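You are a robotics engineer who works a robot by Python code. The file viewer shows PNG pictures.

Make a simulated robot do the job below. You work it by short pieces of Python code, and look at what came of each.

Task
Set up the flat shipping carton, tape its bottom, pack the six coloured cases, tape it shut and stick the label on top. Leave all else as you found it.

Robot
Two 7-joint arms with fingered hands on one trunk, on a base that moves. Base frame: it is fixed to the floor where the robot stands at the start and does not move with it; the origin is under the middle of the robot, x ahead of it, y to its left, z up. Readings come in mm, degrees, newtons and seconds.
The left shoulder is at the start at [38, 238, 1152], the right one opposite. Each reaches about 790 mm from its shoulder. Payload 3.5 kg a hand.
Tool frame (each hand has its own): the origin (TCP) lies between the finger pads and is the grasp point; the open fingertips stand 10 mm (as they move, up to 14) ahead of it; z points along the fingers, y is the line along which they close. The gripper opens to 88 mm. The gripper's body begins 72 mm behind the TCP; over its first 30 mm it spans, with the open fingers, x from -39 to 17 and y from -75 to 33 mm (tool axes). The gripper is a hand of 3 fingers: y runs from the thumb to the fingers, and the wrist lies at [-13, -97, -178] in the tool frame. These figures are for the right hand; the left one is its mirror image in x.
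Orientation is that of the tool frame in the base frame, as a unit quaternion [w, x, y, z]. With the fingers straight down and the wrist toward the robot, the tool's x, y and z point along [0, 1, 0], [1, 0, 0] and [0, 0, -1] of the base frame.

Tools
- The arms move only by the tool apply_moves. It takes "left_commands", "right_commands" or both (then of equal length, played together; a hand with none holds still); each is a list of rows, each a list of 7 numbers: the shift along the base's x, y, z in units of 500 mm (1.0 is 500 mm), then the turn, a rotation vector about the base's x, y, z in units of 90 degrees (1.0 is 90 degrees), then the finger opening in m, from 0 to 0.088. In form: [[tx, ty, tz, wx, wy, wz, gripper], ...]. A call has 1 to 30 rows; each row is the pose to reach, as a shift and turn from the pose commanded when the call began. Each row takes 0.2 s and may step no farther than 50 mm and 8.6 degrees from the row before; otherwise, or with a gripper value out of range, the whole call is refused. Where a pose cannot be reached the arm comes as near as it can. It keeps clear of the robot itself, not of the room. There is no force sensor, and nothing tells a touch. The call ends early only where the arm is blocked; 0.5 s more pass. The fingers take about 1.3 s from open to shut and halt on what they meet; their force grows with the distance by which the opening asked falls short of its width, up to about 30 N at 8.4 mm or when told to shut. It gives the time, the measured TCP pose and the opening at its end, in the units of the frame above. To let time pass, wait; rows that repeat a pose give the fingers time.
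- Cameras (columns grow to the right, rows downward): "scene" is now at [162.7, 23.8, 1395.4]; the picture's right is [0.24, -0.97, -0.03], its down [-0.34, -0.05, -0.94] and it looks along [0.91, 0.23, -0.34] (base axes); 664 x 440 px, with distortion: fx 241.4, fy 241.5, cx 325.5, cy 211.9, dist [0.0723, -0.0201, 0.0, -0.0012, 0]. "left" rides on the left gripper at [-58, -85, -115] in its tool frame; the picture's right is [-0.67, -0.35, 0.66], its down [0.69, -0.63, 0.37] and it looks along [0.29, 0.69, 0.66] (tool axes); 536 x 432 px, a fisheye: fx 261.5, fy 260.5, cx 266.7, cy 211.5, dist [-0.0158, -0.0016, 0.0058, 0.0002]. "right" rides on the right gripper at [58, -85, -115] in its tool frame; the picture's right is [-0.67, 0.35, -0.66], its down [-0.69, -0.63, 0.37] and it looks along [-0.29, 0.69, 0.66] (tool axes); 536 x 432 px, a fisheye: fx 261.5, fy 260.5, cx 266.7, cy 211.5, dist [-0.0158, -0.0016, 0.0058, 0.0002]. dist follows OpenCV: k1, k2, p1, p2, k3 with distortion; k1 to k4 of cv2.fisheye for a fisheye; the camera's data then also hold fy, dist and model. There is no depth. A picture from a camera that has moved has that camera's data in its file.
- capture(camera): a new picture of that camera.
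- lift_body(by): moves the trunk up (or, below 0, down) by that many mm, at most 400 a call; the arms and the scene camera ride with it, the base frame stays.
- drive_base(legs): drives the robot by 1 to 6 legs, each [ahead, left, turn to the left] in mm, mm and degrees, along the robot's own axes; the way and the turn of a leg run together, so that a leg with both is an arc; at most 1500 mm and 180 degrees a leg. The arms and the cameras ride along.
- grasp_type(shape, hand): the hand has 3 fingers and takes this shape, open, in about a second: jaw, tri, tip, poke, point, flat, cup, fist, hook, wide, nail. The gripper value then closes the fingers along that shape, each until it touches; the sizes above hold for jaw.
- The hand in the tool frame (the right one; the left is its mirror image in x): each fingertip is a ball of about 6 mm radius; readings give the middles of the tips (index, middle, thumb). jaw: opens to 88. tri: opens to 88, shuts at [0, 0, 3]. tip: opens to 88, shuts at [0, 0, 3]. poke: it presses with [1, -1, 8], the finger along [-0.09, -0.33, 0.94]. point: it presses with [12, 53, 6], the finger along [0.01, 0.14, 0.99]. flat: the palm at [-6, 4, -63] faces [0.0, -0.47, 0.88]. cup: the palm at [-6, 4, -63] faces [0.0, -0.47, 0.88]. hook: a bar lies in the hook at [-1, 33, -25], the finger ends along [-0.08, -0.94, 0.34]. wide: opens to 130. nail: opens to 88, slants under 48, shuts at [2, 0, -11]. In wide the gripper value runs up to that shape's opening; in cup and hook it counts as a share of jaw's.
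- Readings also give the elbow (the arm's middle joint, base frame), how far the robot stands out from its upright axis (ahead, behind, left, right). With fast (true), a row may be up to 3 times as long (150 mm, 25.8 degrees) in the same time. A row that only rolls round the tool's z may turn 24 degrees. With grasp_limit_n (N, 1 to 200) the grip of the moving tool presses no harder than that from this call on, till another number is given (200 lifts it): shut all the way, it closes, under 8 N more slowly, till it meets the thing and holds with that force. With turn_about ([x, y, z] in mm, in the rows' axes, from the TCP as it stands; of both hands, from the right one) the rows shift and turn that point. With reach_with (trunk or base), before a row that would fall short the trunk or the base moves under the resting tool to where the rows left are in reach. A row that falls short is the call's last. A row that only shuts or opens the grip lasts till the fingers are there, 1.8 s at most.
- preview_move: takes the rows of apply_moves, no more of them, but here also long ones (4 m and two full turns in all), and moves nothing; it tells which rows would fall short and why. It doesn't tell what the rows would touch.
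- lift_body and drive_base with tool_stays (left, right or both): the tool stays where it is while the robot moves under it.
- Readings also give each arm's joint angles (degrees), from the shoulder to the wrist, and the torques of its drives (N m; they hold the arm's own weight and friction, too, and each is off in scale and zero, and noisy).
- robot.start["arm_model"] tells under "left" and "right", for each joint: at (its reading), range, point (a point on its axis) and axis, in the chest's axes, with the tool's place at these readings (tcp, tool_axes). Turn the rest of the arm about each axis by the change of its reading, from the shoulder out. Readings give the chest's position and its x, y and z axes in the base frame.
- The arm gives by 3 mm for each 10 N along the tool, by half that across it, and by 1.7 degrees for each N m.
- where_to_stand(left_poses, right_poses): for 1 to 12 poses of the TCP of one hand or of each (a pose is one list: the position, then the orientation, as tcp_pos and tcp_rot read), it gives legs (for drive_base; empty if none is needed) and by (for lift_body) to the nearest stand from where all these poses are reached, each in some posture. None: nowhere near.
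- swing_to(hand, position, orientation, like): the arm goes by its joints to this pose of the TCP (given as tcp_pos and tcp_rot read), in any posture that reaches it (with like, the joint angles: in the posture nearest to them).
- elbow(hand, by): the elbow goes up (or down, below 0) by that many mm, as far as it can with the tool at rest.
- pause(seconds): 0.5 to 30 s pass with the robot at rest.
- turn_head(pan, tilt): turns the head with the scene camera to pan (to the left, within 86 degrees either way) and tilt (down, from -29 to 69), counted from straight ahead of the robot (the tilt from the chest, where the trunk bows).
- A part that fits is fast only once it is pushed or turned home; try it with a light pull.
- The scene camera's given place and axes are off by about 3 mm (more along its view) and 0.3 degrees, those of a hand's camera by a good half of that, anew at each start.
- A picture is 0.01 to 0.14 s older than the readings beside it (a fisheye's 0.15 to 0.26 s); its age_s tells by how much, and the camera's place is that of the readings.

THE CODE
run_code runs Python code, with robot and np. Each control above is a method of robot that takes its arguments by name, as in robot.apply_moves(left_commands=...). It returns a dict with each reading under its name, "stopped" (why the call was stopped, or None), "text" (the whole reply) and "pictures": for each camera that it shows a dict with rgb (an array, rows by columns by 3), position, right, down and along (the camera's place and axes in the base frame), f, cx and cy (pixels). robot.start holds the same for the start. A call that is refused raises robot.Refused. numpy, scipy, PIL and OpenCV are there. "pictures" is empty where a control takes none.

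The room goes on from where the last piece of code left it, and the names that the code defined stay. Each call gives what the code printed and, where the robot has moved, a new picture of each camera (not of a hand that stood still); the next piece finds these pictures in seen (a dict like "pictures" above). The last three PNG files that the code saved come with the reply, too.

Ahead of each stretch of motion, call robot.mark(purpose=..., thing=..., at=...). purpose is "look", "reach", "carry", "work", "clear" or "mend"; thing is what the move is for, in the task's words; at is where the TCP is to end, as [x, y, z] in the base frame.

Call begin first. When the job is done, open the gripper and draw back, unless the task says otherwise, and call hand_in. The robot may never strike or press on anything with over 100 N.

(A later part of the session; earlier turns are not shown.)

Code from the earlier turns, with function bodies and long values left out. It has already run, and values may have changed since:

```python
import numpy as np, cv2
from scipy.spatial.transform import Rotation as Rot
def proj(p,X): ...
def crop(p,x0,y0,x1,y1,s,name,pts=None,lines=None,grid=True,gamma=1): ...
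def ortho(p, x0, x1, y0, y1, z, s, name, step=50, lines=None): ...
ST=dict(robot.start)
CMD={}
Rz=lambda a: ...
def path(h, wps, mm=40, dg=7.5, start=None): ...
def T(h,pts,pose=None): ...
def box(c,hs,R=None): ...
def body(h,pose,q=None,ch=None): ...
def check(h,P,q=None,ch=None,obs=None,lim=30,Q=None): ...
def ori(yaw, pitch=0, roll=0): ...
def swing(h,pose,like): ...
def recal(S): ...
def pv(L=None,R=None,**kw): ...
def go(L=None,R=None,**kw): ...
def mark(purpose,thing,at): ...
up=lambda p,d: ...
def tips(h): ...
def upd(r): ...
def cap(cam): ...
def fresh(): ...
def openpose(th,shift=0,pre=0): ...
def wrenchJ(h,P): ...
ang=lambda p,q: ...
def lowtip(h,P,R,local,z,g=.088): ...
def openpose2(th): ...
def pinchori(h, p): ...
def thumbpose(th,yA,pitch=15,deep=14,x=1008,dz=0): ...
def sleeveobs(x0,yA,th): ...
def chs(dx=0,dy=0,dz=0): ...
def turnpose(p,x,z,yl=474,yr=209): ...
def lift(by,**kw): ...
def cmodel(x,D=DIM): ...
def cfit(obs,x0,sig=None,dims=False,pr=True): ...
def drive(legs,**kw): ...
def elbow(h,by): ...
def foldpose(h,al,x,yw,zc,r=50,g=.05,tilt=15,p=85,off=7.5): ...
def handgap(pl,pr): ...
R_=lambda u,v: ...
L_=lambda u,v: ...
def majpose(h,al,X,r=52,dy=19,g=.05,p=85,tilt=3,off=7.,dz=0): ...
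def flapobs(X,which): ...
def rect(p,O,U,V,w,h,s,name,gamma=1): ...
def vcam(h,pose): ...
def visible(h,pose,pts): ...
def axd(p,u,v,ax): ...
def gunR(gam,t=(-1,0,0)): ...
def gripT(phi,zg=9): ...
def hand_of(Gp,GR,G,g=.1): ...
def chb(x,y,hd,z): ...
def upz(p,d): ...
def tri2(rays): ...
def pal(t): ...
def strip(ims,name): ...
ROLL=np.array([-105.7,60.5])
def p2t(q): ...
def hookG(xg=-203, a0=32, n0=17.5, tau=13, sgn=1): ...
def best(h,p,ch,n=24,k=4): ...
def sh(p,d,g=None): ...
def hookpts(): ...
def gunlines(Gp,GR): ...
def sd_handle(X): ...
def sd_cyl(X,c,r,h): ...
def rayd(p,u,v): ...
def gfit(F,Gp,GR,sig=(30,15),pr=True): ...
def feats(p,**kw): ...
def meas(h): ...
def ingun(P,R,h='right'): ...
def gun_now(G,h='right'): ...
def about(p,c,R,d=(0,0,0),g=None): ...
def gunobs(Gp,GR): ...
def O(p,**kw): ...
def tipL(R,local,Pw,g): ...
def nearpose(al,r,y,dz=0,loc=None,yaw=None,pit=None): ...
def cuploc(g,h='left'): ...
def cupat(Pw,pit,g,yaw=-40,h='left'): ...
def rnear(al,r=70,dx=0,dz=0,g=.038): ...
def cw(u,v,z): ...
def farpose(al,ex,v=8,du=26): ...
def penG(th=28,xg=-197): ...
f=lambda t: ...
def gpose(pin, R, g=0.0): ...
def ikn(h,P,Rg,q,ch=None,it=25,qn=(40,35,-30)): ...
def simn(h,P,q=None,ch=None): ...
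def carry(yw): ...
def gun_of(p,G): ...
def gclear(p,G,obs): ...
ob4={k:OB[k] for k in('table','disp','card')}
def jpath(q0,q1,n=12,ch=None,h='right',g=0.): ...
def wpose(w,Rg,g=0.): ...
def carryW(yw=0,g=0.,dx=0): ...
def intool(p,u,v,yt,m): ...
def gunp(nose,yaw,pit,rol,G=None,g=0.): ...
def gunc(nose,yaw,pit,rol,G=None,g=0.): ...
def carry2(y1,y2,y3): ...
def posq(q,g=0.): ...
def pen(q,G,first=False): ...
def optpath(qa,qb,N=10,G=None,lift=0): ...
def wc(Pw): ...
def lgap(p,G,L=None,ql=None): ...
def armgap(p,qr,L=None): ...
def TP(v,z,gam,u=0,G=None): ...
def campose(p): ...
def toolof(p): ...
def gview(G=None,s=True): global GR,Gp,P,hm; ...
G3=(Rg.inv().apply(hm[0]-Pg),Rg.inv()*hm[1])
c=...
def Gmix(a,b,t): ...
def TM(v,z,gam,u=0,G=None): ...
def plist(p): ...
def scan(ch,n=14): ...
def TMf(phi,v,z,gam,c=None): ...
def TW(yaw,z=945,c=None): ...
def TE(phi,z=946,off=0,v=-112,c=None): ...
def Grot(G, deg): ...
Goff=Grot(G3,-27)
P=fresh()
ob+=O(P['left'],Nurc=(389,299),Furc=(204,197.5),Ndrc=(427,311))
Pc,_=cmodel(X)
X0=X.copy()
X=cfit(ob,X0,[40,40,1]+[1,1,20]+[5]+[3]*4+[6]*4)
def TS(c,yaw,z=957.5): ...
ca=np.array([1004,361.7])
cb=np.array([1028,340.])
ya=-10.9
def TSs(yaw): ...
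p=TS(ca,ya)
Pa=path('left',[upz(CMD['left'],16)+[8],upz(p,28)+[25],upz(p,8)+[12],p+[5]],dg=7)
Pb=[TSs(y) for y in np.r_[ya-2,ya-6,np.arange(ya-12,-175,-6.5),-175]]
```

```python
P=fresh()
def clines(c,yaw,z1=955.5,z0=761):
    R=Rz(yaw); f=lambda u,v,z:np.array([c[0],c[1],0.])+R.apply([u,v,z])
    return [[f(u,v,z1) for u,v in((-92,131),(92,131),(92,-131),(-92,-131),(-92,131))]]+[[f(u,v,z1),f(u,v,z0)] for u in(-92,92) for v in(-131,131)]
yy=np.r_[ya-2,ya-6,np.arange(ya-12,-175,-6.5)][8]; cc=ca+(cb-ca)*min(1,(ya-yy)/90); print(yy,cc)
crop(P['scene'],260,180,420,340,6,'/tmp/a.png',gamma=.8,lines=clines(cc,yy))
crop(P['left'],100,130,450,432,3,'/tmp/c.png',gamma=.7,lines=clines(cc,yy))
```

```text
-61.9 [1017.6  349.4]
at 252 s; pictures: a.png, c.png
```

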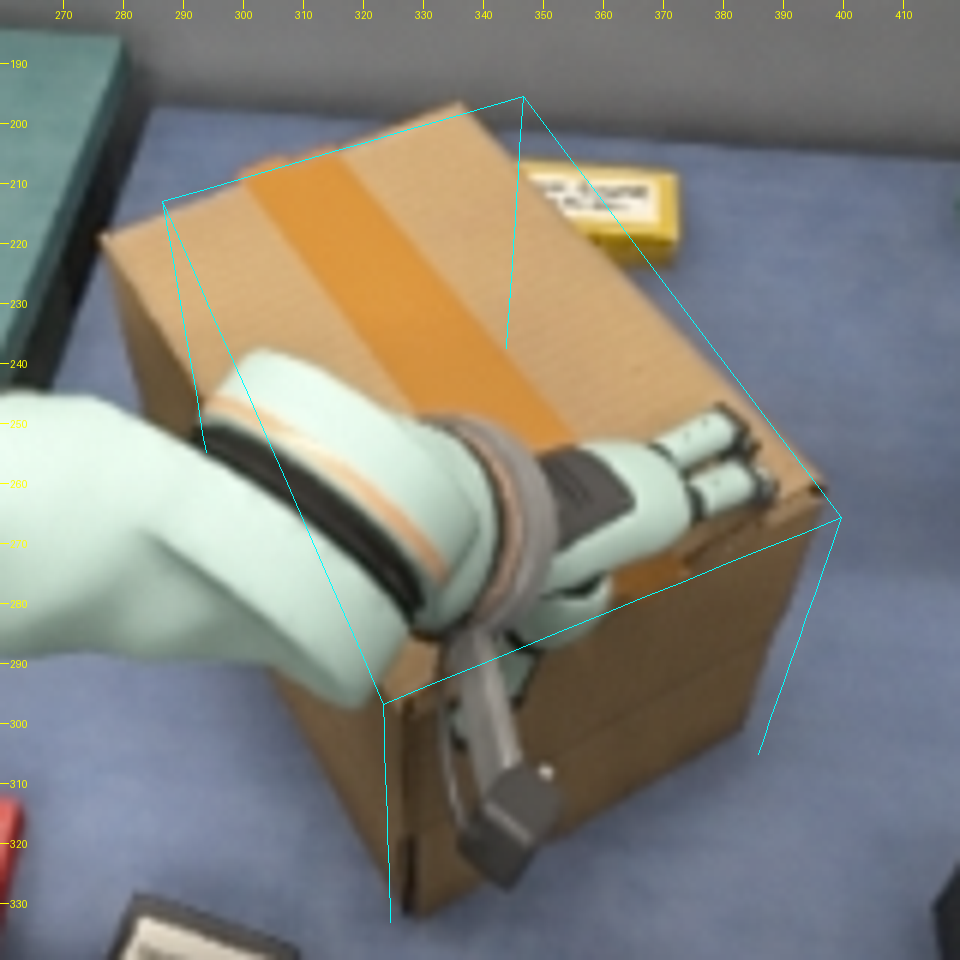

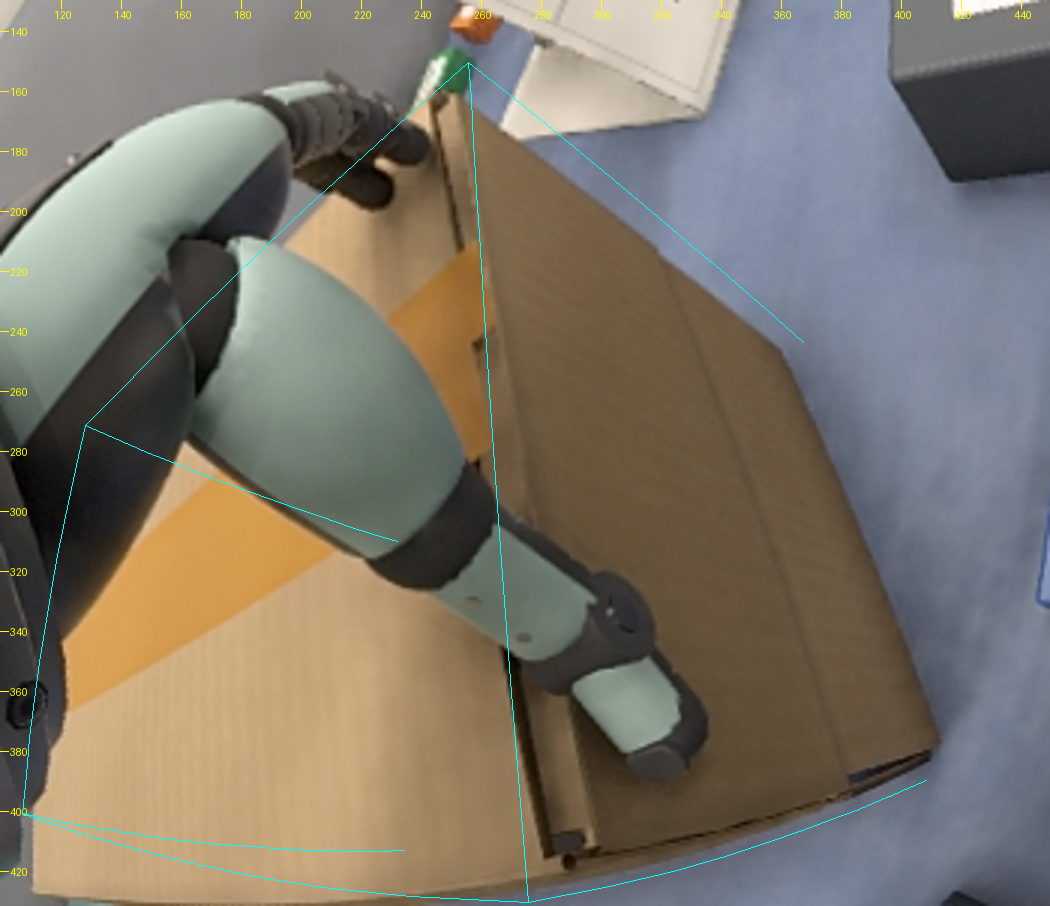

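```python
YS=np.r_[ya-2,ya-6,np.arange(ya-12,-182,-6.5)]
Pb=[upz(TSs(y),-1.5) for y in YS]
r=go(L=Pb[9:18]); print(tips('left').round(1))
P=fresh(); yy=YS[17]; cc=ca+(cb-ca)*min(1,(ya-yy)/90); print(yy,cc)
crop(P['scene'],260,180,420,340,6,'/tmp/a.png',gamma=.8,lines=clines(cc,yy))
crop(P['left'],100,130,450,432,3,'/tmp/c.png',gamma=.7,lines=clines(cc,yy))
```

```text
left pos [918.  404.5 937.8] err [0.5 0.2 2.7] [-0.4  0.   0.2] w 130.0 q [ 63.5  54.2 -68.2 103.4 129.7 -61.6 -42.7] elbow [ 797.6  755.  1145.2]
base [516.6, 332.4, 0.1] chest [513.9, 333.2, 1211.4] t 253.9
[[895.1 340.7 959.4]
 [908.  336.4 958.7]
 [936.5 474.3 940.2]]
-120.4 [1028.  340.]
at 254 s; pictures: scene, left, a.png, c.png
```

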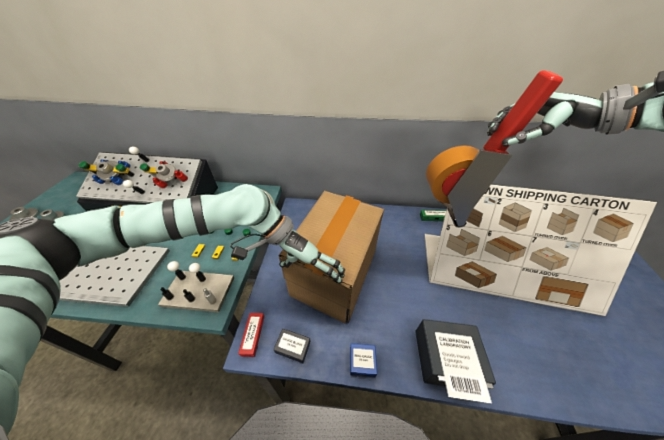

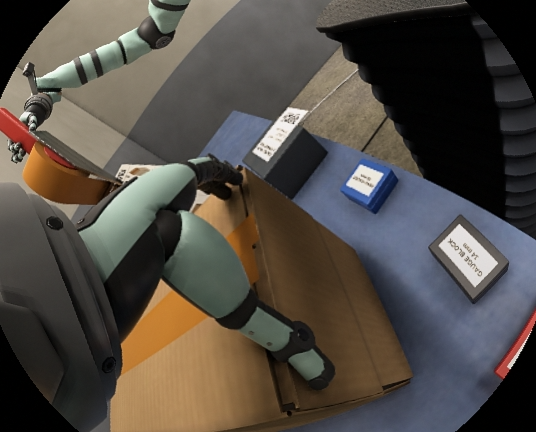

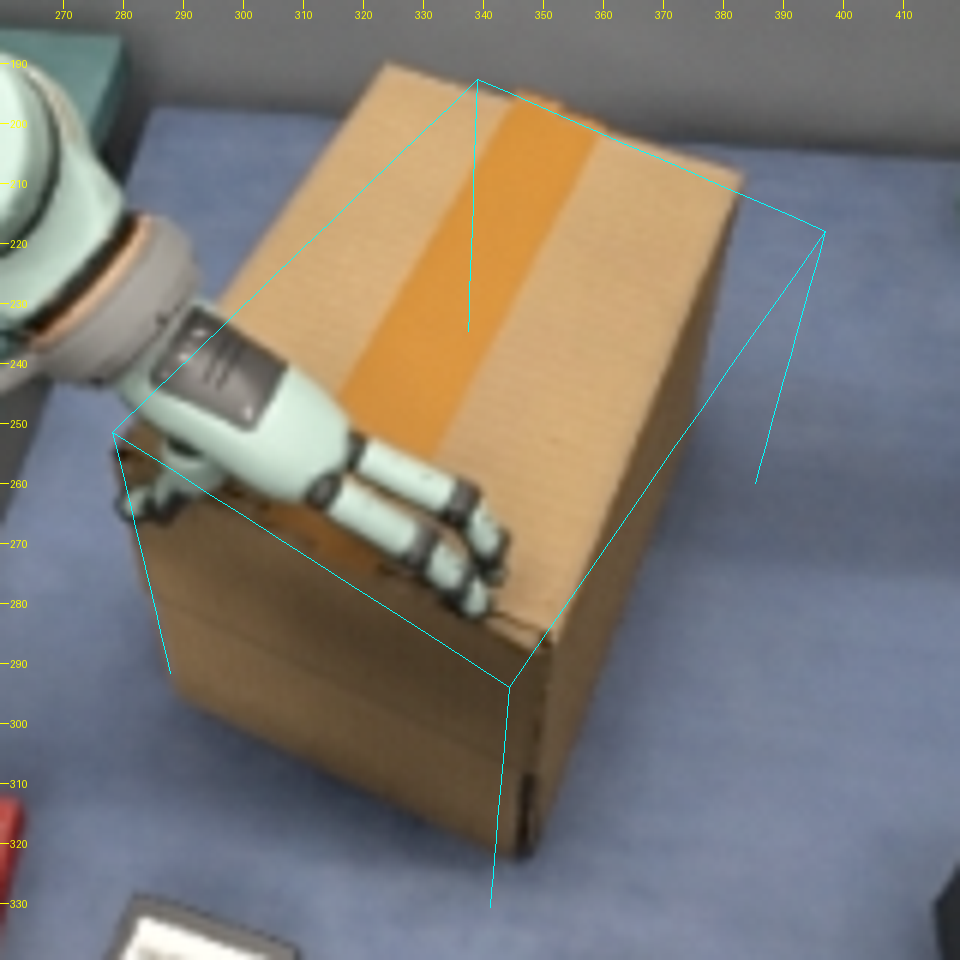

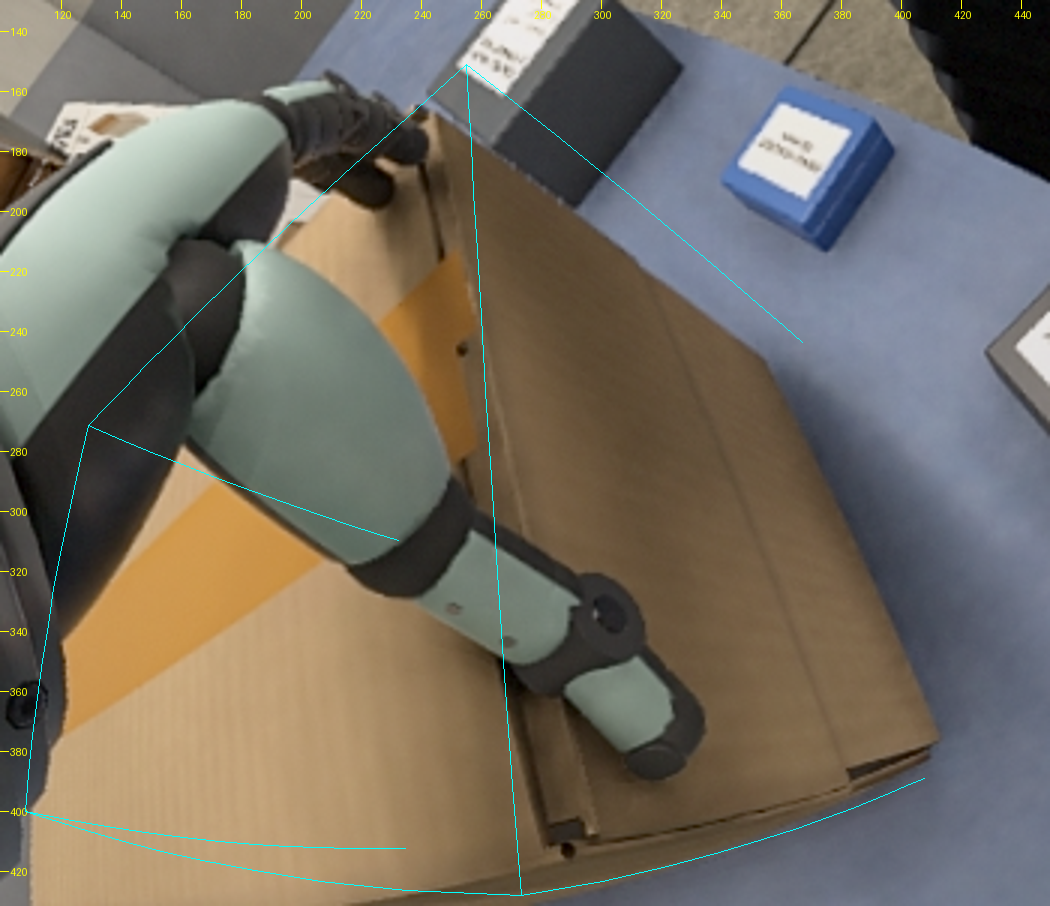

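```python
cc2=np.array([1000,338.]); YS2=np.linspace(-120.4,-184,11)[1:]
Pb=[upz(TS(cb+(cc2-cb)*(i+1)/10,y),-1.5) for i,y in enumerate(YS2)]
r=go(L=Pb); print(tips('left').round(1))
P=fresh()
crop(P['scene'],260,180,420,340,6,'/tmp/a.png',gamma=.8)
crop(P['right'],60,240,320,432,4,'/tmp/b.png',gamma=.8)
crop(P['left'],100,130,450,432,3,'/tmp/c.png',gamma=.7)
```

```text
left hand would fall short: row 9, 10 (row 9: joint 5 at its end (1 is at the shoulder); short by 7.0 mm and 4.0 degrees; another posture of the arm reaches the last pose; with reach_with the robot looks for a place from which the rows are in reach)
left fingertips at the last pose, as now bent (base frame): [[942.0, 458.0, 957.0], [943.0, 444.0, 956.0], [1080.0, 479.0, 938.0]]
Traceback (most recent call last):
  File "code201", line 3, in <module>
    r=go(L=Pb); print(tips('left').round(1))
  File "code20", line 15, in go
    print(t); raise RuntimeError('preview falls short')
              ^^^^^^^^^^^^^^^^^^^^^^^^^^^^^^^^^^^^^^^^^
RuntimeError: preview falls short
at 254 s; pictures: scene
```

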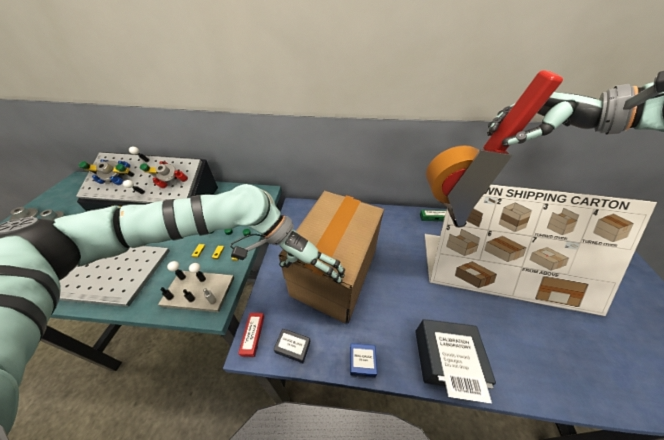

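```python
def lean(p,deg):
    a=p[0]+p[1].apply([2.2,70.7,-11.2]); b=p[0]+p[1].apply([0,-70.5,-13.6]); ax=(a-b)/np.linalg.norm(a-b); return about(p,a,Rot.from_rotvec(ax*np.radians(deg)))
for d in(-8,8,-15):
    Pt=[lean(p,d*(i+1)/10) for i,p in enumerate(Pb)]; print(d,(Pt[-1][0]+Pt[-1][1].apply([13,-97,-178])).round(),simn('left',Pt)[0][-1].round(),pv(L=Pt)[:170])
print(simn('left',Pb)[0][-1].round())
```

```text
-8 [1134.  454. 1094.] [  83.   16.  -74.   24.  162. -162.  -62.] left hand would fall short: row 8, 9, 10 (row 8: joint 5 at its end (1 is at the shoulder); short by 6.0 mm and 4.0 degrees; another posture of the arm reaches the last p
8 [1125.  498. 1098.] [  73.   24.  -55.   39.  162. -155.  -73.] left hand would fall short: row 10 (row 10: joint 5 at its end (1 is at the shoulder); short by 8.0 mm and 5.0 degrees; another posture of the arm reaches the last pose; 
-15 [1137.  435. 1089.] [  78.    9.  -36.   18.  162. -162.  -11.] left hand would fall short: row 7, 8, 9, 10 (row 7: joint 5 at its end (1 is at the shoulder); short by 4.0 mm and 3.0 degrees; the last pose is in reach with the trunk m
[  78.   21.  -64.   33.  162. -160.  -67.]
at 254 s; pictures: scene
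```

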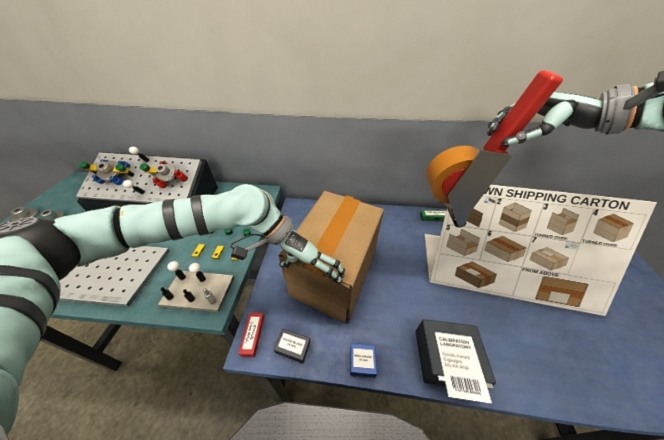

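```python
Pt=[lean(p,8*(i+1)/10) for i,p in enumerate(Pb)][:9]
r=go(L=Pt); print(tips('left').round(1))
P=fresh()
crop(P['scene'],260,180,420,340,6,'/tmp/a.png',gamma=.8)
crop(P['right'],60,240,320,432,4,'/tmp/b.png',gamma=.8)
crop(P['left'],100,130,450,432,3,'/tmp/c.png',gamma=.7)
```

```text
left pos [998.3 464.  936.4] err [ 0.7 -0.4  1.4] [-0.5  0.5  0.2] w 130.0 q [  70.1   30.1  -55.7   51.7  165.  -142.9  -70.9] elbow [ 851.2  639.7 1129.1]
base [516.6, 332.4, 0.1] chest [514.0, 332.5, 1210.8] t 256.2
[[ 931.7  450.2  957.4]
 [ 935.8  436.2  958.4]
 [1066.9  487.9  938.8]]
at 256 s; pictures: scene, left, a.png, b.png, c.png
```

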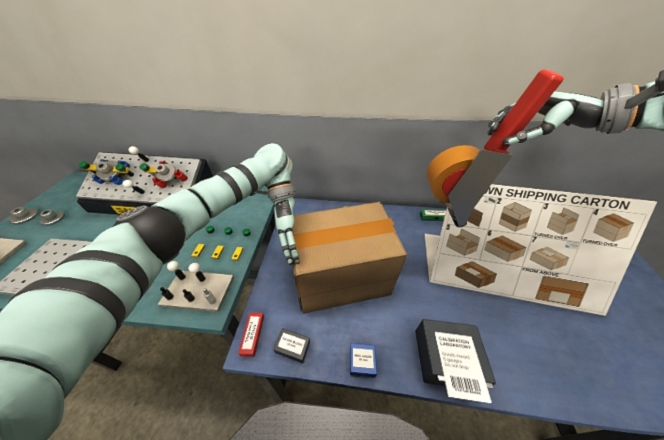

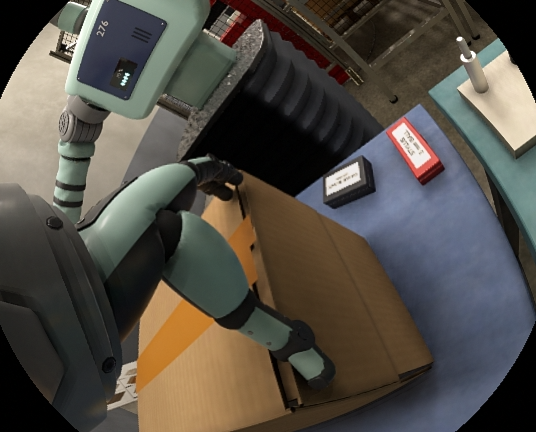

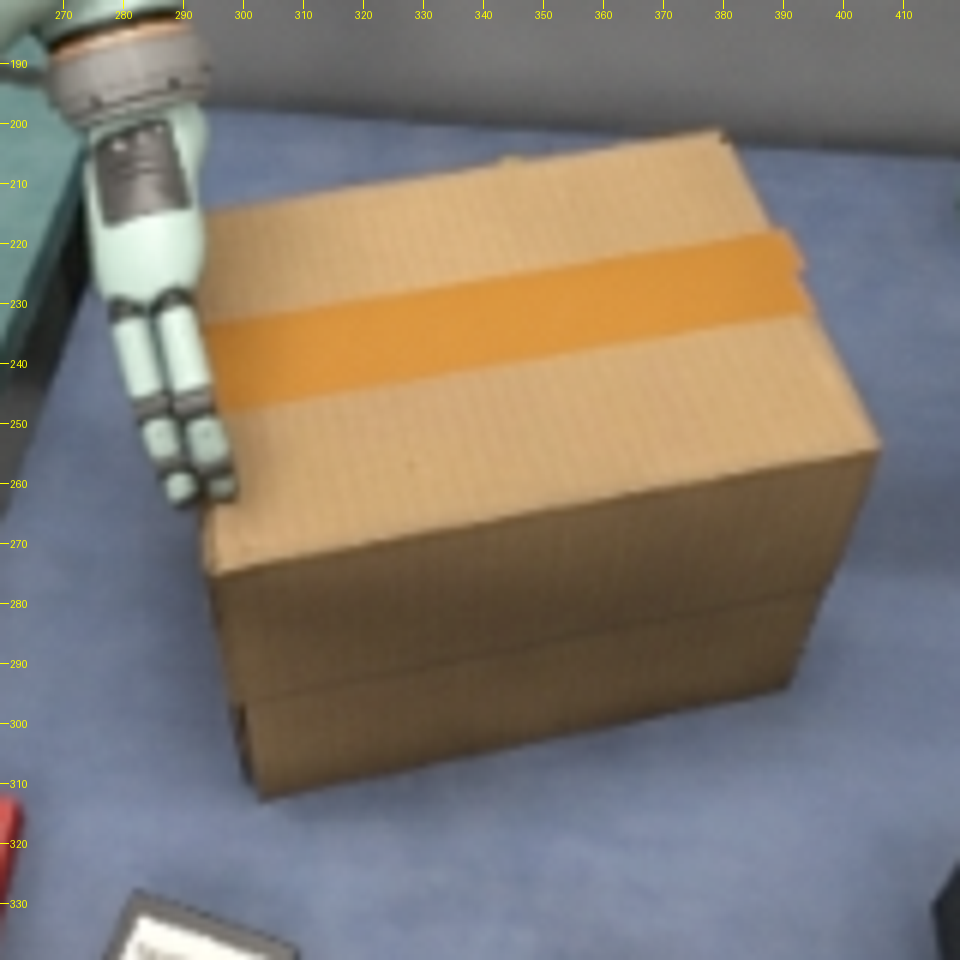

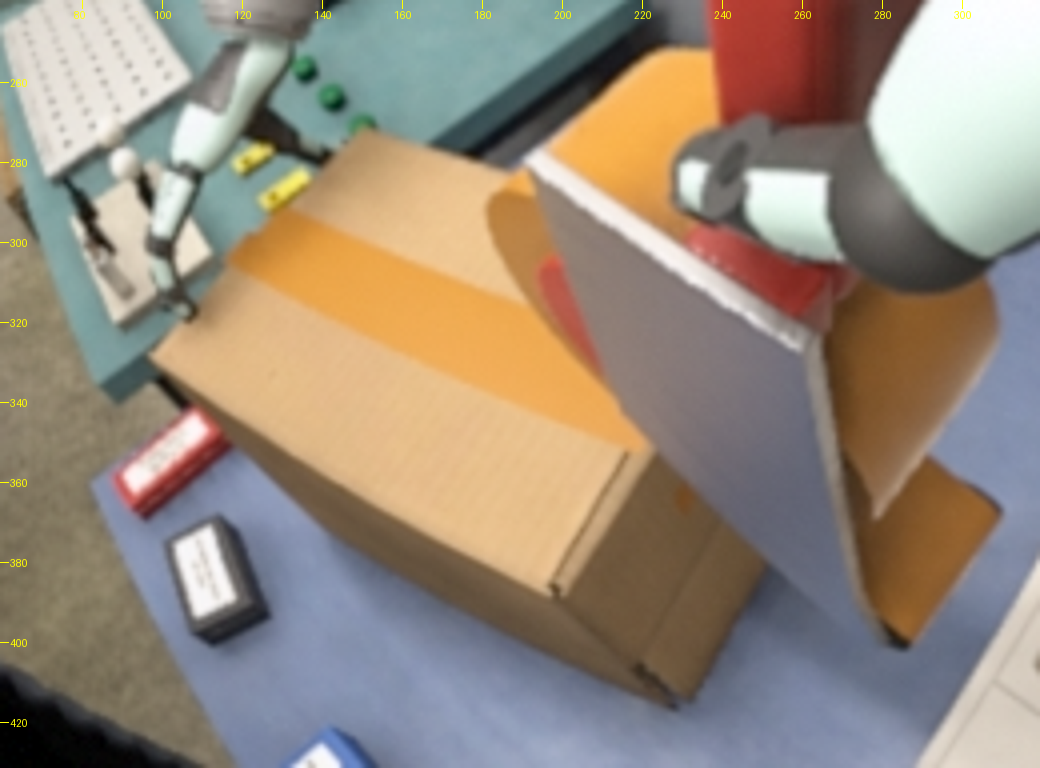

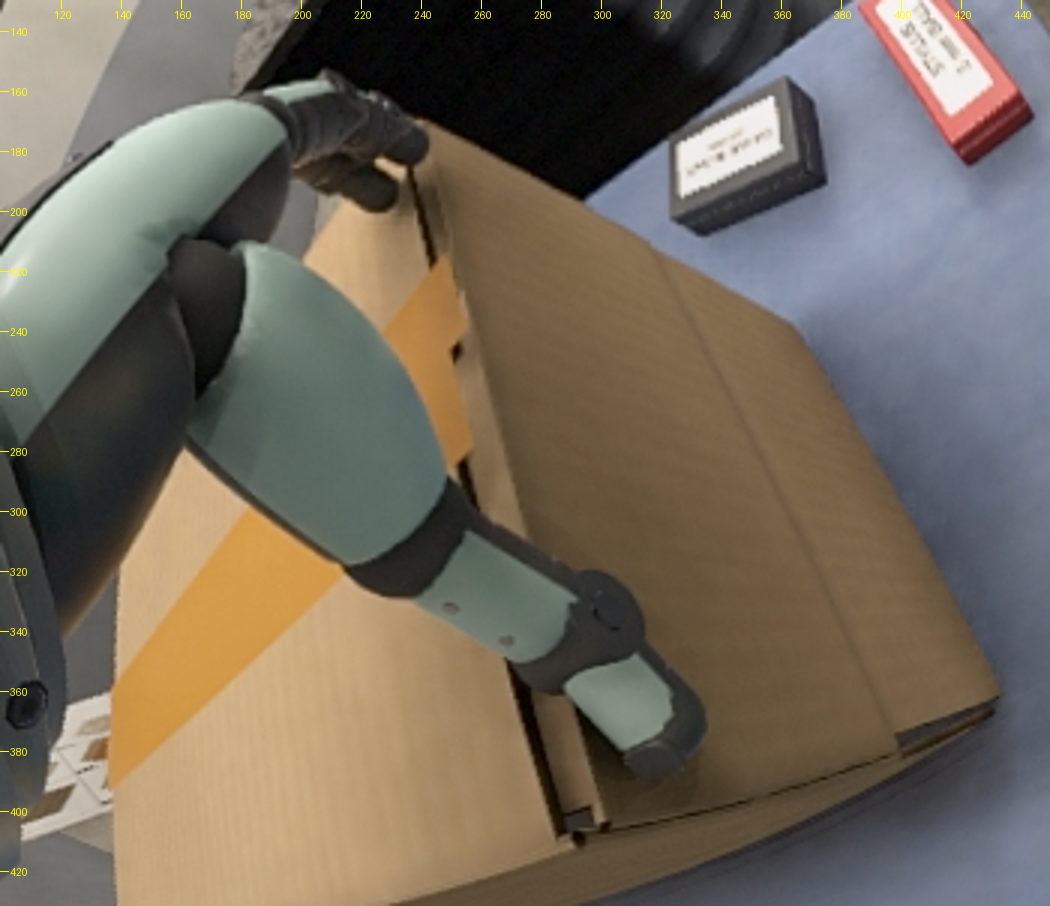

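```python
X0=X.copy(); X0[:3]=[1025,330,903.5]; X0[3:6]=[0,0,15]
ob=O(P['scene'],Furc=(379,201.5),Nurc=(405.5,253),Nulc=(295.5,274),Ndr=(391,294),Ndl=(303,312.5),Ndlc=(300,296.5))
ob+=O(P['right'],Nurc=(197.5,386),Nulc=(98,328),Fulc=(152,272),Ndr=(228,416),Ndrc=(219,406.5))
ob+=O(P['left'],Fulc=(287,411),Ldf=(432,362),Ldn=(364,237.5),Ldfc=(398.5,378))
X=cfit(ob,X0,[40,40,1]+[1,1,20]+[5]+[3]*4+[6]*4)
C0=np.array([X[0],X[1],0.]); cyaw=X[5]; tv=Rz(cyaw).apply([0,-1,0]); eu=Rz(cyaw).apply([1,0,0]); ev=-tv
leg=[[cw(u,-132,z) for u,z in((-24,953),(-24,903),(24,903),(24,953))]]
crop(P['right'],195,335,265,400,14,'/tmp/a.png',gamma=.6)
crop(P['right'],195,335,265,400,14,'/tmp/b.png',gamma=.6,lines=leg)
```

```text
pos [1031.3  335.4  903.1] rot [-0.4  0.2 16.9] skew -1.8 flaps [89.8 90.3 90.  90.  -0.3  0.  -1.4 -2.7]
res {'Furcs': 0.7, 'Nurcs': 1.1, 'Nulcs': 0.7, 'Ndrs': 0.3, 'Ndls': 0.3, 'Ndlcs': 0.4, 'Nurcr': 3.4, 'Nulcr': 0.4, 'Fulcr': 1.0, 'Ndrr': 1.1, 'Ndrcr': 4.0, 'Fulcl': 2.1, 'Ldfl': 1.7, 'Ldnl': 2.2, 'Ldfcl': 3.1}
at 256 s; pictures: a.png, b.png
```

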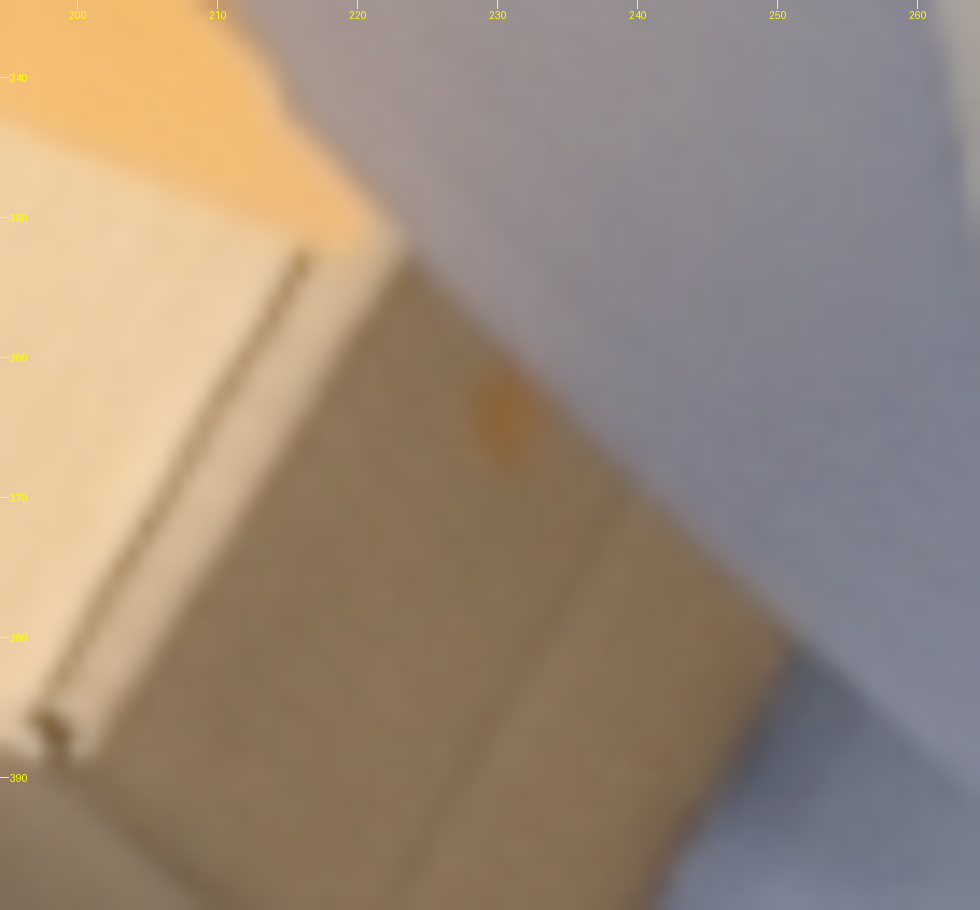

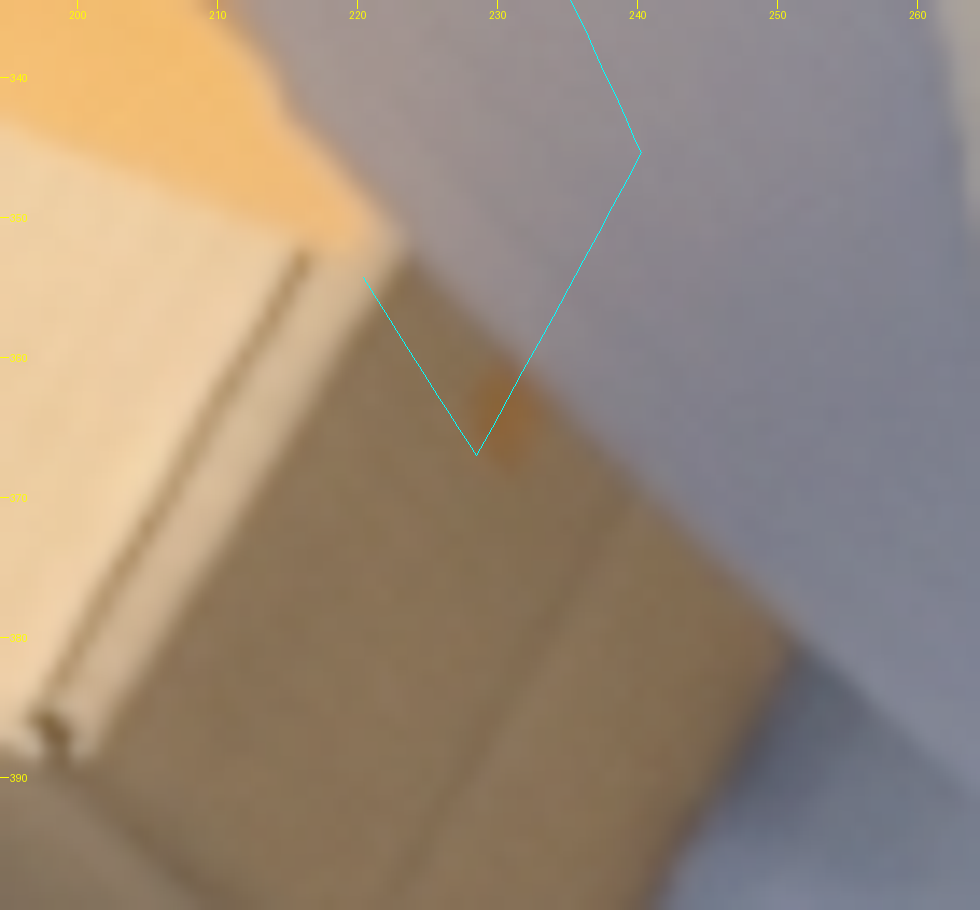

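```python
G1=G3
for yw in(-34,-22,-10):
    Lh=cupat(cw(-38,-10,953.5),13,.062,yw); ql,e=ikn('left',Lh[0],Lh[1],np.array([18,23,-35,128,38,-86,45.])); print('left',yw,ql.round(),round(e,3),wc(T('left',np.array([[-5.,45,2]]),Lh)[0]).round())
    q=np.array([83,7,-51,76,72,-76,85.])
    for a in((143,900,-30),(143,900,-20),(143,950,-15),(120,966,5),(80,966,20)):
        p=TP(*a); q,e=ikn('right',p[0],p[1],q)
        A,ra,ta=body('left',Lh,ql); B,rb,tb=body('right',p,q); d=np.linalg.norm(A[:,None]-B[None],axis=2)-ra[:,None]-rb[None]
        print('   ',a,q.round(),round(e,3),lgap(p,G1,Lh,ql),round(d.min()))
print(wc(tips('left')).round(), cuploc(.062,'left'))
```

```text
left -34 [ 21.  19. -37. 124.  36. -86.  45.] 0.0 [-63.  15. 929.]
    (143, 900, -30) [100. -13. -61.  50.  82. -93.  80.] 0.0 (93, 'fore', [-106.0, 60.0, 0.0]) 53
    (143, 900, -20) [ 93.  -2. -58.  67.  82. -91.  84.] 0.0 (81, 'ring', [-106.0, 60.0, 0.0]) 73
    (143, 950, -15) [ 95.   3. -52.  71.  87. -94.  85.] 0.0 (71, 'fore', [-106.0, 60.0, 0.0]) 119
    (120, 966, 5) [ 80.  20. -41.  90.  90. -85.  81.] 0.0 (52, 'ring', [-106.0, 60.0, 0.0]) 131
    (80, 966, 20) [ 66.  30. -29.  95.  99. -76.  67.] 0.0 (40, 'palm', [0.0, 0.0, -24.0]) 155
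left -22 [ 18.  10. -40. 124.  23. -95.  56.] 0.0 [-67.   9. 929.]
    (143, 900, -30) [100. -13. -61.  50.  82. -93.  80.] 0.0 (116, 'mid', [0.0, 0.0, -24.0]) 51
    (143, 900, -20) [ 93.  -2. -58.  67.  82. -91.  84.] 0.0 (115, 'ring', [-106.0, 60.0, 0.0]) 71
    (143, 950, -15) [ 95.   3. -52.  71.  87. -94.  85.] 0.0 (98, 'palm', [0.0, 0.0, -24.0]) 113
    (120, 966, 5) [ 80.  20. -41.  90.  90. -85.  81.] 0.0 (77, 'palm', [0.0, 0.0, -24.0]) 160
    (80, 966, 20) [ 66.  30. -29.  95.  99. -76.  67.] 0.0 (54, 'mid', [0.0, 0.0, -24.0]) 165
left -10 [  17.    1.  -43.  120.   10. -103.   67.] 0.0 [-71.   3. 929.]
    (143, 900, -30) [100. -13. -61.  50.  82. -93.  80.] 0.0 (125, 'mid', [0.0, 0.0, -24.0]) 47
    (143, 900, -20) [ 93.  -2. -58.  67.  82. -91.  84.] 0.0 (125, 'mid', [0.0, 0.0, -24.0]) 65
    (143, 950, -15) [ 95.   3. -52.  71.  87. -94.  85.] 0.0 (115, 'palm', [0.0, 0.0, -24.0]) 102
    (120, 966, 5) [ 80.  20. -41.  90.  90. -85.  81.] 0.0 (94, 'palm', [0.0, 0.0, -24.0]) 149
    (80, 966, 20) [ 66.  30. -29.  95.  99. -76.  67.] 0.0 (63, 'mid', [0.0, 0.0, -24.0]) 172
[[-62. 139. 957.]
 [-62. 124. 958.]
 [ 78. 136. 939.]] [  8.4  85.  -12.5]
at 256 s; pictures: none, as the robot has not moved
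```

```python
Lh=cupat(cw(-42,-10,954),13,.062,-24)
L1=upz(CMD['left'],40); Lm=[np.array([985,420,1005.]),ori(-95,8),.13]; L2=[upz(Lh,75)[0],Lh[1],.13]
Pl=path('left',[upz(CMD['left'],12),L1,Lm,L2],mm=30,dg=8)
Q=check('left',Pl,obs=dict(c=box(cw(0,0,858),(93,132,98),Rz(cyaw))),lim=60,Q=simn('left',Pl)[0])
Rr=about(CMD['right'],CMD['right'][0],Rz(11.7),(18,5,40))
print(wc(gun_of(Rr,Goff)[0]).round(),gclear(Rr,Goff,ob4))
mark('reach','carton flaps',Lh[0])
r=go(L=Pl,R=path('right',[Rr]))
r=upd(robot.grasp_type(shape='cup',hand='left')); CMD['left'][2]=.088
P=fresh(); leg=[[cw(u,-132,z) for u,z in((-24,953),(-24,903),(24,903),(24,953))]]
c=proj(P['right'],[cw(0,-132,920)])[0].astype(int); print(c)
crop(P['right'],c[0]-45,c[1]-40,c[0]+45,min(432,c[1]+40),11,'/tmp/a.png',gamma=.6,lines=leg)
```

```text
clear: {'c': (-8, 'mid', 0)}
[ -33. -290. 1054.] {'table': 279, 'disp': 262, 'card': 53, 'carton': 167}
left hand would fall short: row 1, 2, 3 (row 1: joint 5 at its end (1 is at the shoulder); short by 8.0 mm and 0.0 degrees; another posture of the arm reaches the last pose; with reach_with the robot looks for a place from which the rows are in reach)
left fingertips at the last pose, as now bent (base frame): [[976.0, 307.0, 1025.0], [982.0, 321.0, 1024.0], [853.0, 367.0, 990.0]]
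right fingertips at the last pose, as now bent (base frame): [[1080.0, 93.0, 1259.0], [1090.0, 90.0, 1247.0], [1053.0, 75.0, 1250.0]]
Traceback (most recent call last):
  File "code206", line 8, in <module>
    r=go(L=Pl,R=path('right',[Rr]))
  File "code20", line 15, in go
    print(t); raise RuntimeError('preview falls short')
              ^^^^^^^^^^^^^^^^^^^^^^^^^^^^^^^^^^^^^^^^^
RuntimeError: preview falls short
at 256 s; pictures: scene
```

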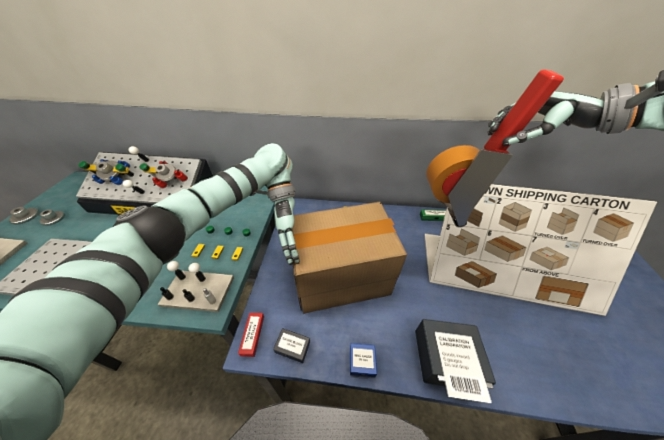

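```python
pf=tips('left')[:2].mean(0); Lc=CMD['left']
Pl=path('left',[about(Lc,pf,Rz(5),(0,0,10)),about(Lc,pf,Rz(16),(0,0,38)),Lm,L2],mm=30,dg=8)
Q=check('left',Pl,obs=dict(c=box(cw(0,0,858),(93,132,98),Rz(cyaw))),lim=60,Q=simn('left',Pl)[0])
r=go(L=Pl,R=path('right',[Rr]))
r=upd(robot.grasp_type(shape='cup',hand='left')); CMD['left'][2]=.088
P=fresh(); leg=[[cw(u,-132,z) for u,z in((-24,953),(-24,903),(24,903),(24,953))]]
c=proj(P['right'],[cw(0,-132,920)])[0].astype(int); print(c)
crop(P['right'],c[0]-45,c[1]-40,c[0]+45,min(432,c[1]+40),11,'/tmp/a.png',gamma=.6,lines=leg)
```

```text
clear: {'c': (-10, 'mid', 0)}
left pos [918.  337.6 993.3] err [-0.6 -0.4 -1.5] [-0.1  0.2 -0. ] w 129.8 q [  48.1   30.8  -53.8  132.5   49.8 -110.7   94.1] elbow [ 785.1  671.3 1033. ]
right pos [1071.2   83.7 1255.2] err [ 0.4 -1.4 -0.4] [-0.1  0.1 -0.1] w 21.6 q [  67.4   58.1  -17.6   63.8  151.6 -101.2   41.1] elbow [ 793.7 -105.1 1197.3]
base [516.6, 332.4, 0.1] chest [513.8, 332.5, 1211.2] t 260.5
[242 361]
at 261 s; pictures: scene, right, left, a.png
```

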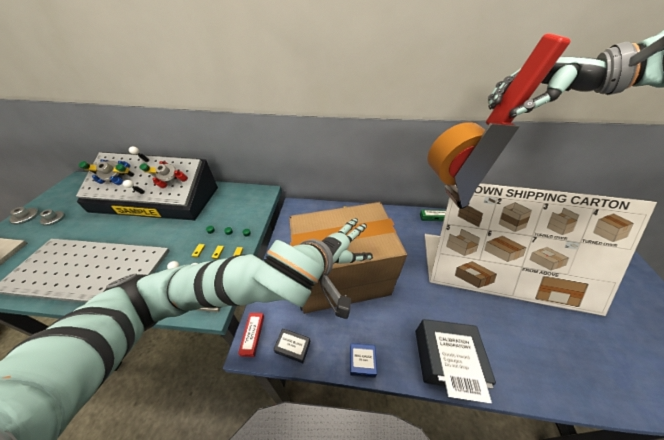

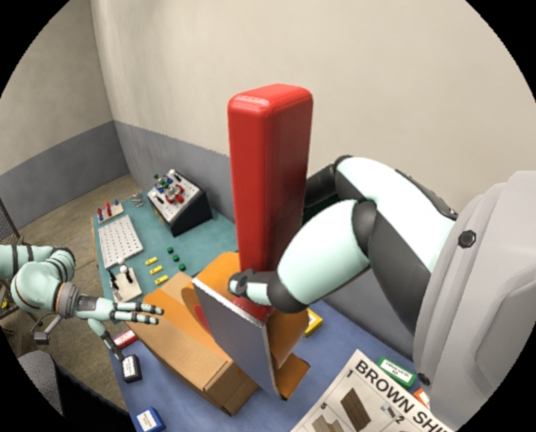

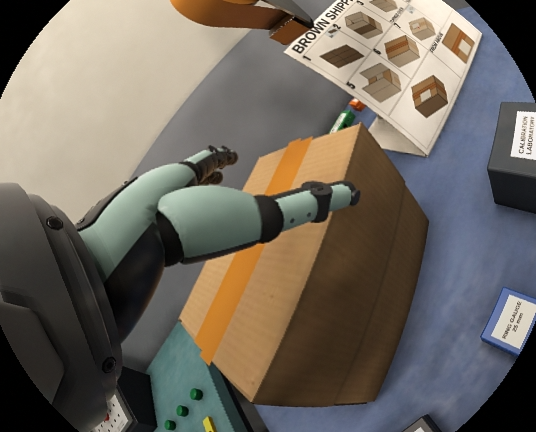

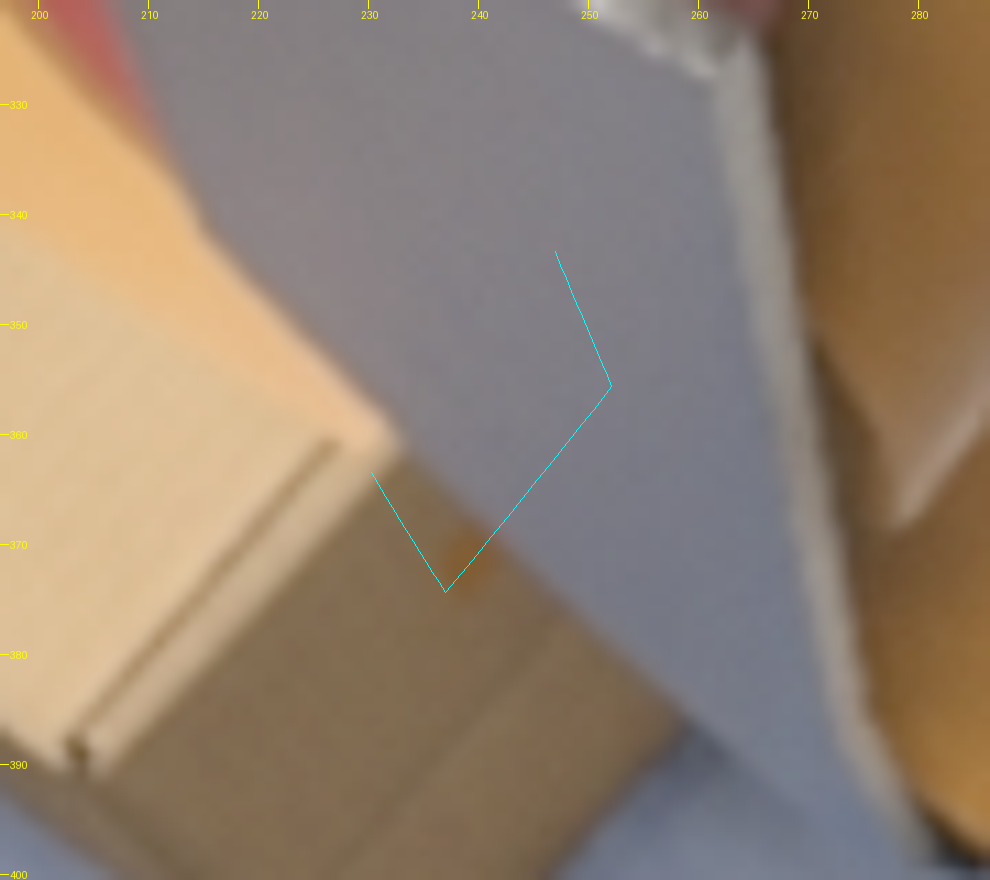

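```python
Pr=path('right',[TP(-110,1055,18,20),TP(30,1050,5,30),TP(150,1025,-10,15),TP(182,965,-22,0),TP(168,900,-27,0)],mm=38,dg=6)
Q,E=simn('right',Pr); print(E.max(),Q[::4].round())
ql=np.array([18,11,-40,124,25,-94,54.]); print(min(lgap(p,G1,Lh,ql)[0] for p in Pr),min(lgap(p,G1)[0] for p in Pr[:8]))
Pl=path('left',[upz(Lh,25)+[25],upz(Lh,8)+[10],Lh+[4]]); Pl+= [Pl[-1]]*(len(Pr)-len(Pl))
mark('mend','tape leg on the end wall',Pr[-1][0])
r=go(L=Pl,R=Pr); print(wc(tips('left')).round(1),ST['right_fingertips'])
gview()
```

```text
5.024672991681582e-05 [[  69.   53.  -16.   66.  144. -100.   44.]
 [  77.   40.  -20.   74.  122.  -96.   56.]
 [  87.   27.  -32.   78.  107.  -93.   70.]
 [  99.   10.  -43.   70.   96.  -95.   80.]
 [ 108.  -10.  -55.   50.   89.  -92.   81.]]
81 52
right hand would fall short: row 17, 18, 19 (row 17: the arm would meet the robot's body; short by 7.0 mm and 1.0 degrees; no clear posture reaches the last pose from here; it does with the base 0.0 mm ahead and 100.0 to the left; it does with the tool turned by [13.0, 7.0, -1.0] degrees about the base axes; with reach_with the robot looks for a place from which the rows are in reach)
left fingertips at the last pose, as now bent (base frame): [[980.0, 293.0, 965.0], [998.0, 311.0, 961.0], [917.0, 284.0, 953.0]]
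right fingertips at the last pose, as now bent (base frame): [[952.0, 628.0, 1055.0], [964.0, 619.0, 1053.0], [925.0, 608.0, 1058.0]]
Traceback (most recent call last):
  File "code208", line 6, in <module>
    r=go(L=Pl,R=Pr); print(wc(tips('left')).round(1),ST['right_fingertips'])
  File "code20", line 15, in go
    print(t); raise RuntimeError('preview falls short')
              ^^^^^^^^^^^^^^^^^^^^^^^^^^^^^^^^^^^^^^^^^
RuntimeError: preview falls short
at 261 s; pictures: scene
```

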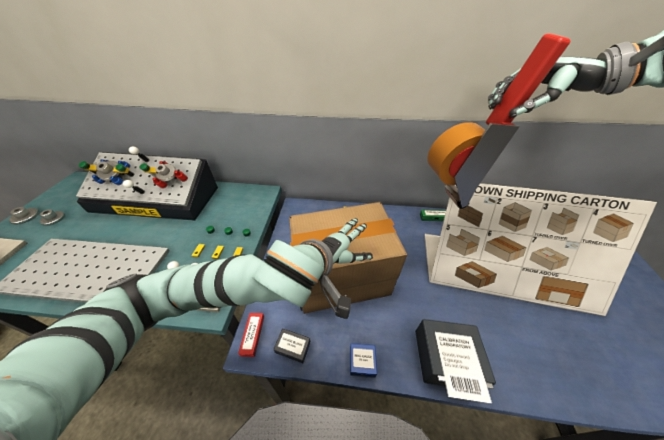

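```python
for dy,gm in((110,-36),(110,-30),(140,-36)):
    W=[TP(30,1050,5,30),TP(150,1025,-12,15),TP(182,965,gm+6,0),TP(168,900,gm,0),TP(135,900,gm),TP(135,945,gm)]
    Pr=path('right',[sh(w,[0,-dy,0]) for w in W]); Pl=path('left',[sh(Lh,[0,-dy,0])]); Pl+=[Pl[-1]]*(len(Pr)-len(Pl))
    print(dy,gm,pv(L=Pl,R=Pr)[:200]); print(simn('right',Pr)[0][-3].round(), wc(gun_of(W[3],G1)[1].apply([*ROLL,0])+gun_of(W[3],G1)[0]).round(),(gun_of(W[3],G1)[1].apply([*ROLL,0])+gun_of(W[3],G1)[0]).round())
```

```text
110 -36 every row is in reach
left fingertips at the last pose, as now bent (base frame): [[980.0, 183.0, 965.0], [998.0, 201.0, 961.0], [917.0, 174.0, 953.0]]
right fingertips at the last pose, as now bent (
[  92.    5.  -67.   81.   87. -106.   94.] [ -0. 279. 950.] [950. 602. 950.]
110 -30 every row is in reach
left fingertips at the last pose, as now bent (base frame): [[980.0, 183.0, 965.0], [998.0, 201.0, 961.0], [917.0, 174.0, 953.0]]
right fingertips at the last pose, as now bent (
[  89.   10.  -63.   87.   87. -104.   93.] [ -0. 273. 961.] [952. 597. 961.]
140 -36 every row is in reach
left fingertips at the last pose, as now bent (base frame): [[980.0, 153.0, 965.0], [998.0, 171.0, 961.0], [917.0, 144.0, 953.0]]
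right fingertips at the last pose, as now bent (
[  90.   11.  -67.   88.   88. -108.   95.] [ -0. 279. 950.] [950. 602. 950.]
at 261 s; pictures: scene
```

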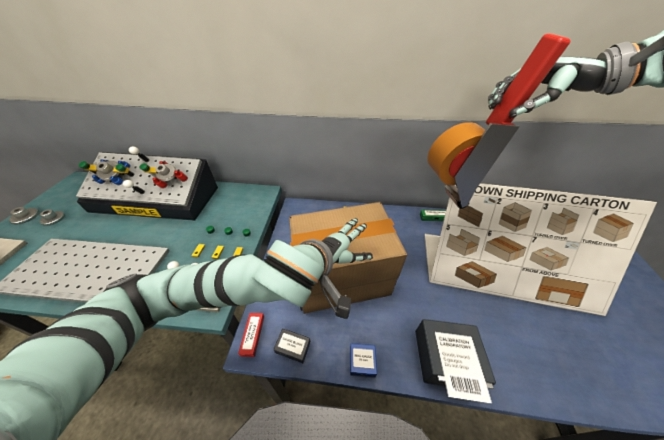

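```python
mark('mend','tape leg on the end wall',TP(168,900,-34)[0])
gl,gr=CMD['left'][2],CMD['right'][2]
r=drive([[0,110,0]]); CMD['left'][2]=gl; CMD['right'][2]=gr
print(wc(gun_of(CMD['right'],Goff)[0]).round(),wc(tips('left')).round())
```

```text
left pos [919.5 449.7 994. ] err [0. 0. 0.] [0. 0. 0.] w 59.6 q [  48.2   30.9  -53.9  132.4   49.8 -110.5   93.9] elbow [ 784.2  786.7 1034.3]
right pos [1070.4  195.4 1255. ] err [0. 0. 0.] [0. 0. 0.] w 21.5 q [  67.3   58.1  -17.5   63.9  151.5 -101.1   41.1] elbow [ 793.3    3.8 1198.1]
base [515.4, 448.4, 0.1] chest [513.8, 445.5, 1210.9] t 263.2
took 1.8
[  -1. -184. 1054.] [[ -29.   81. 1039.]
 [  -5.   94. 1037.]
 [ -84.   91. 1031.]]
at 263 s; pictures: scene, right, left
```

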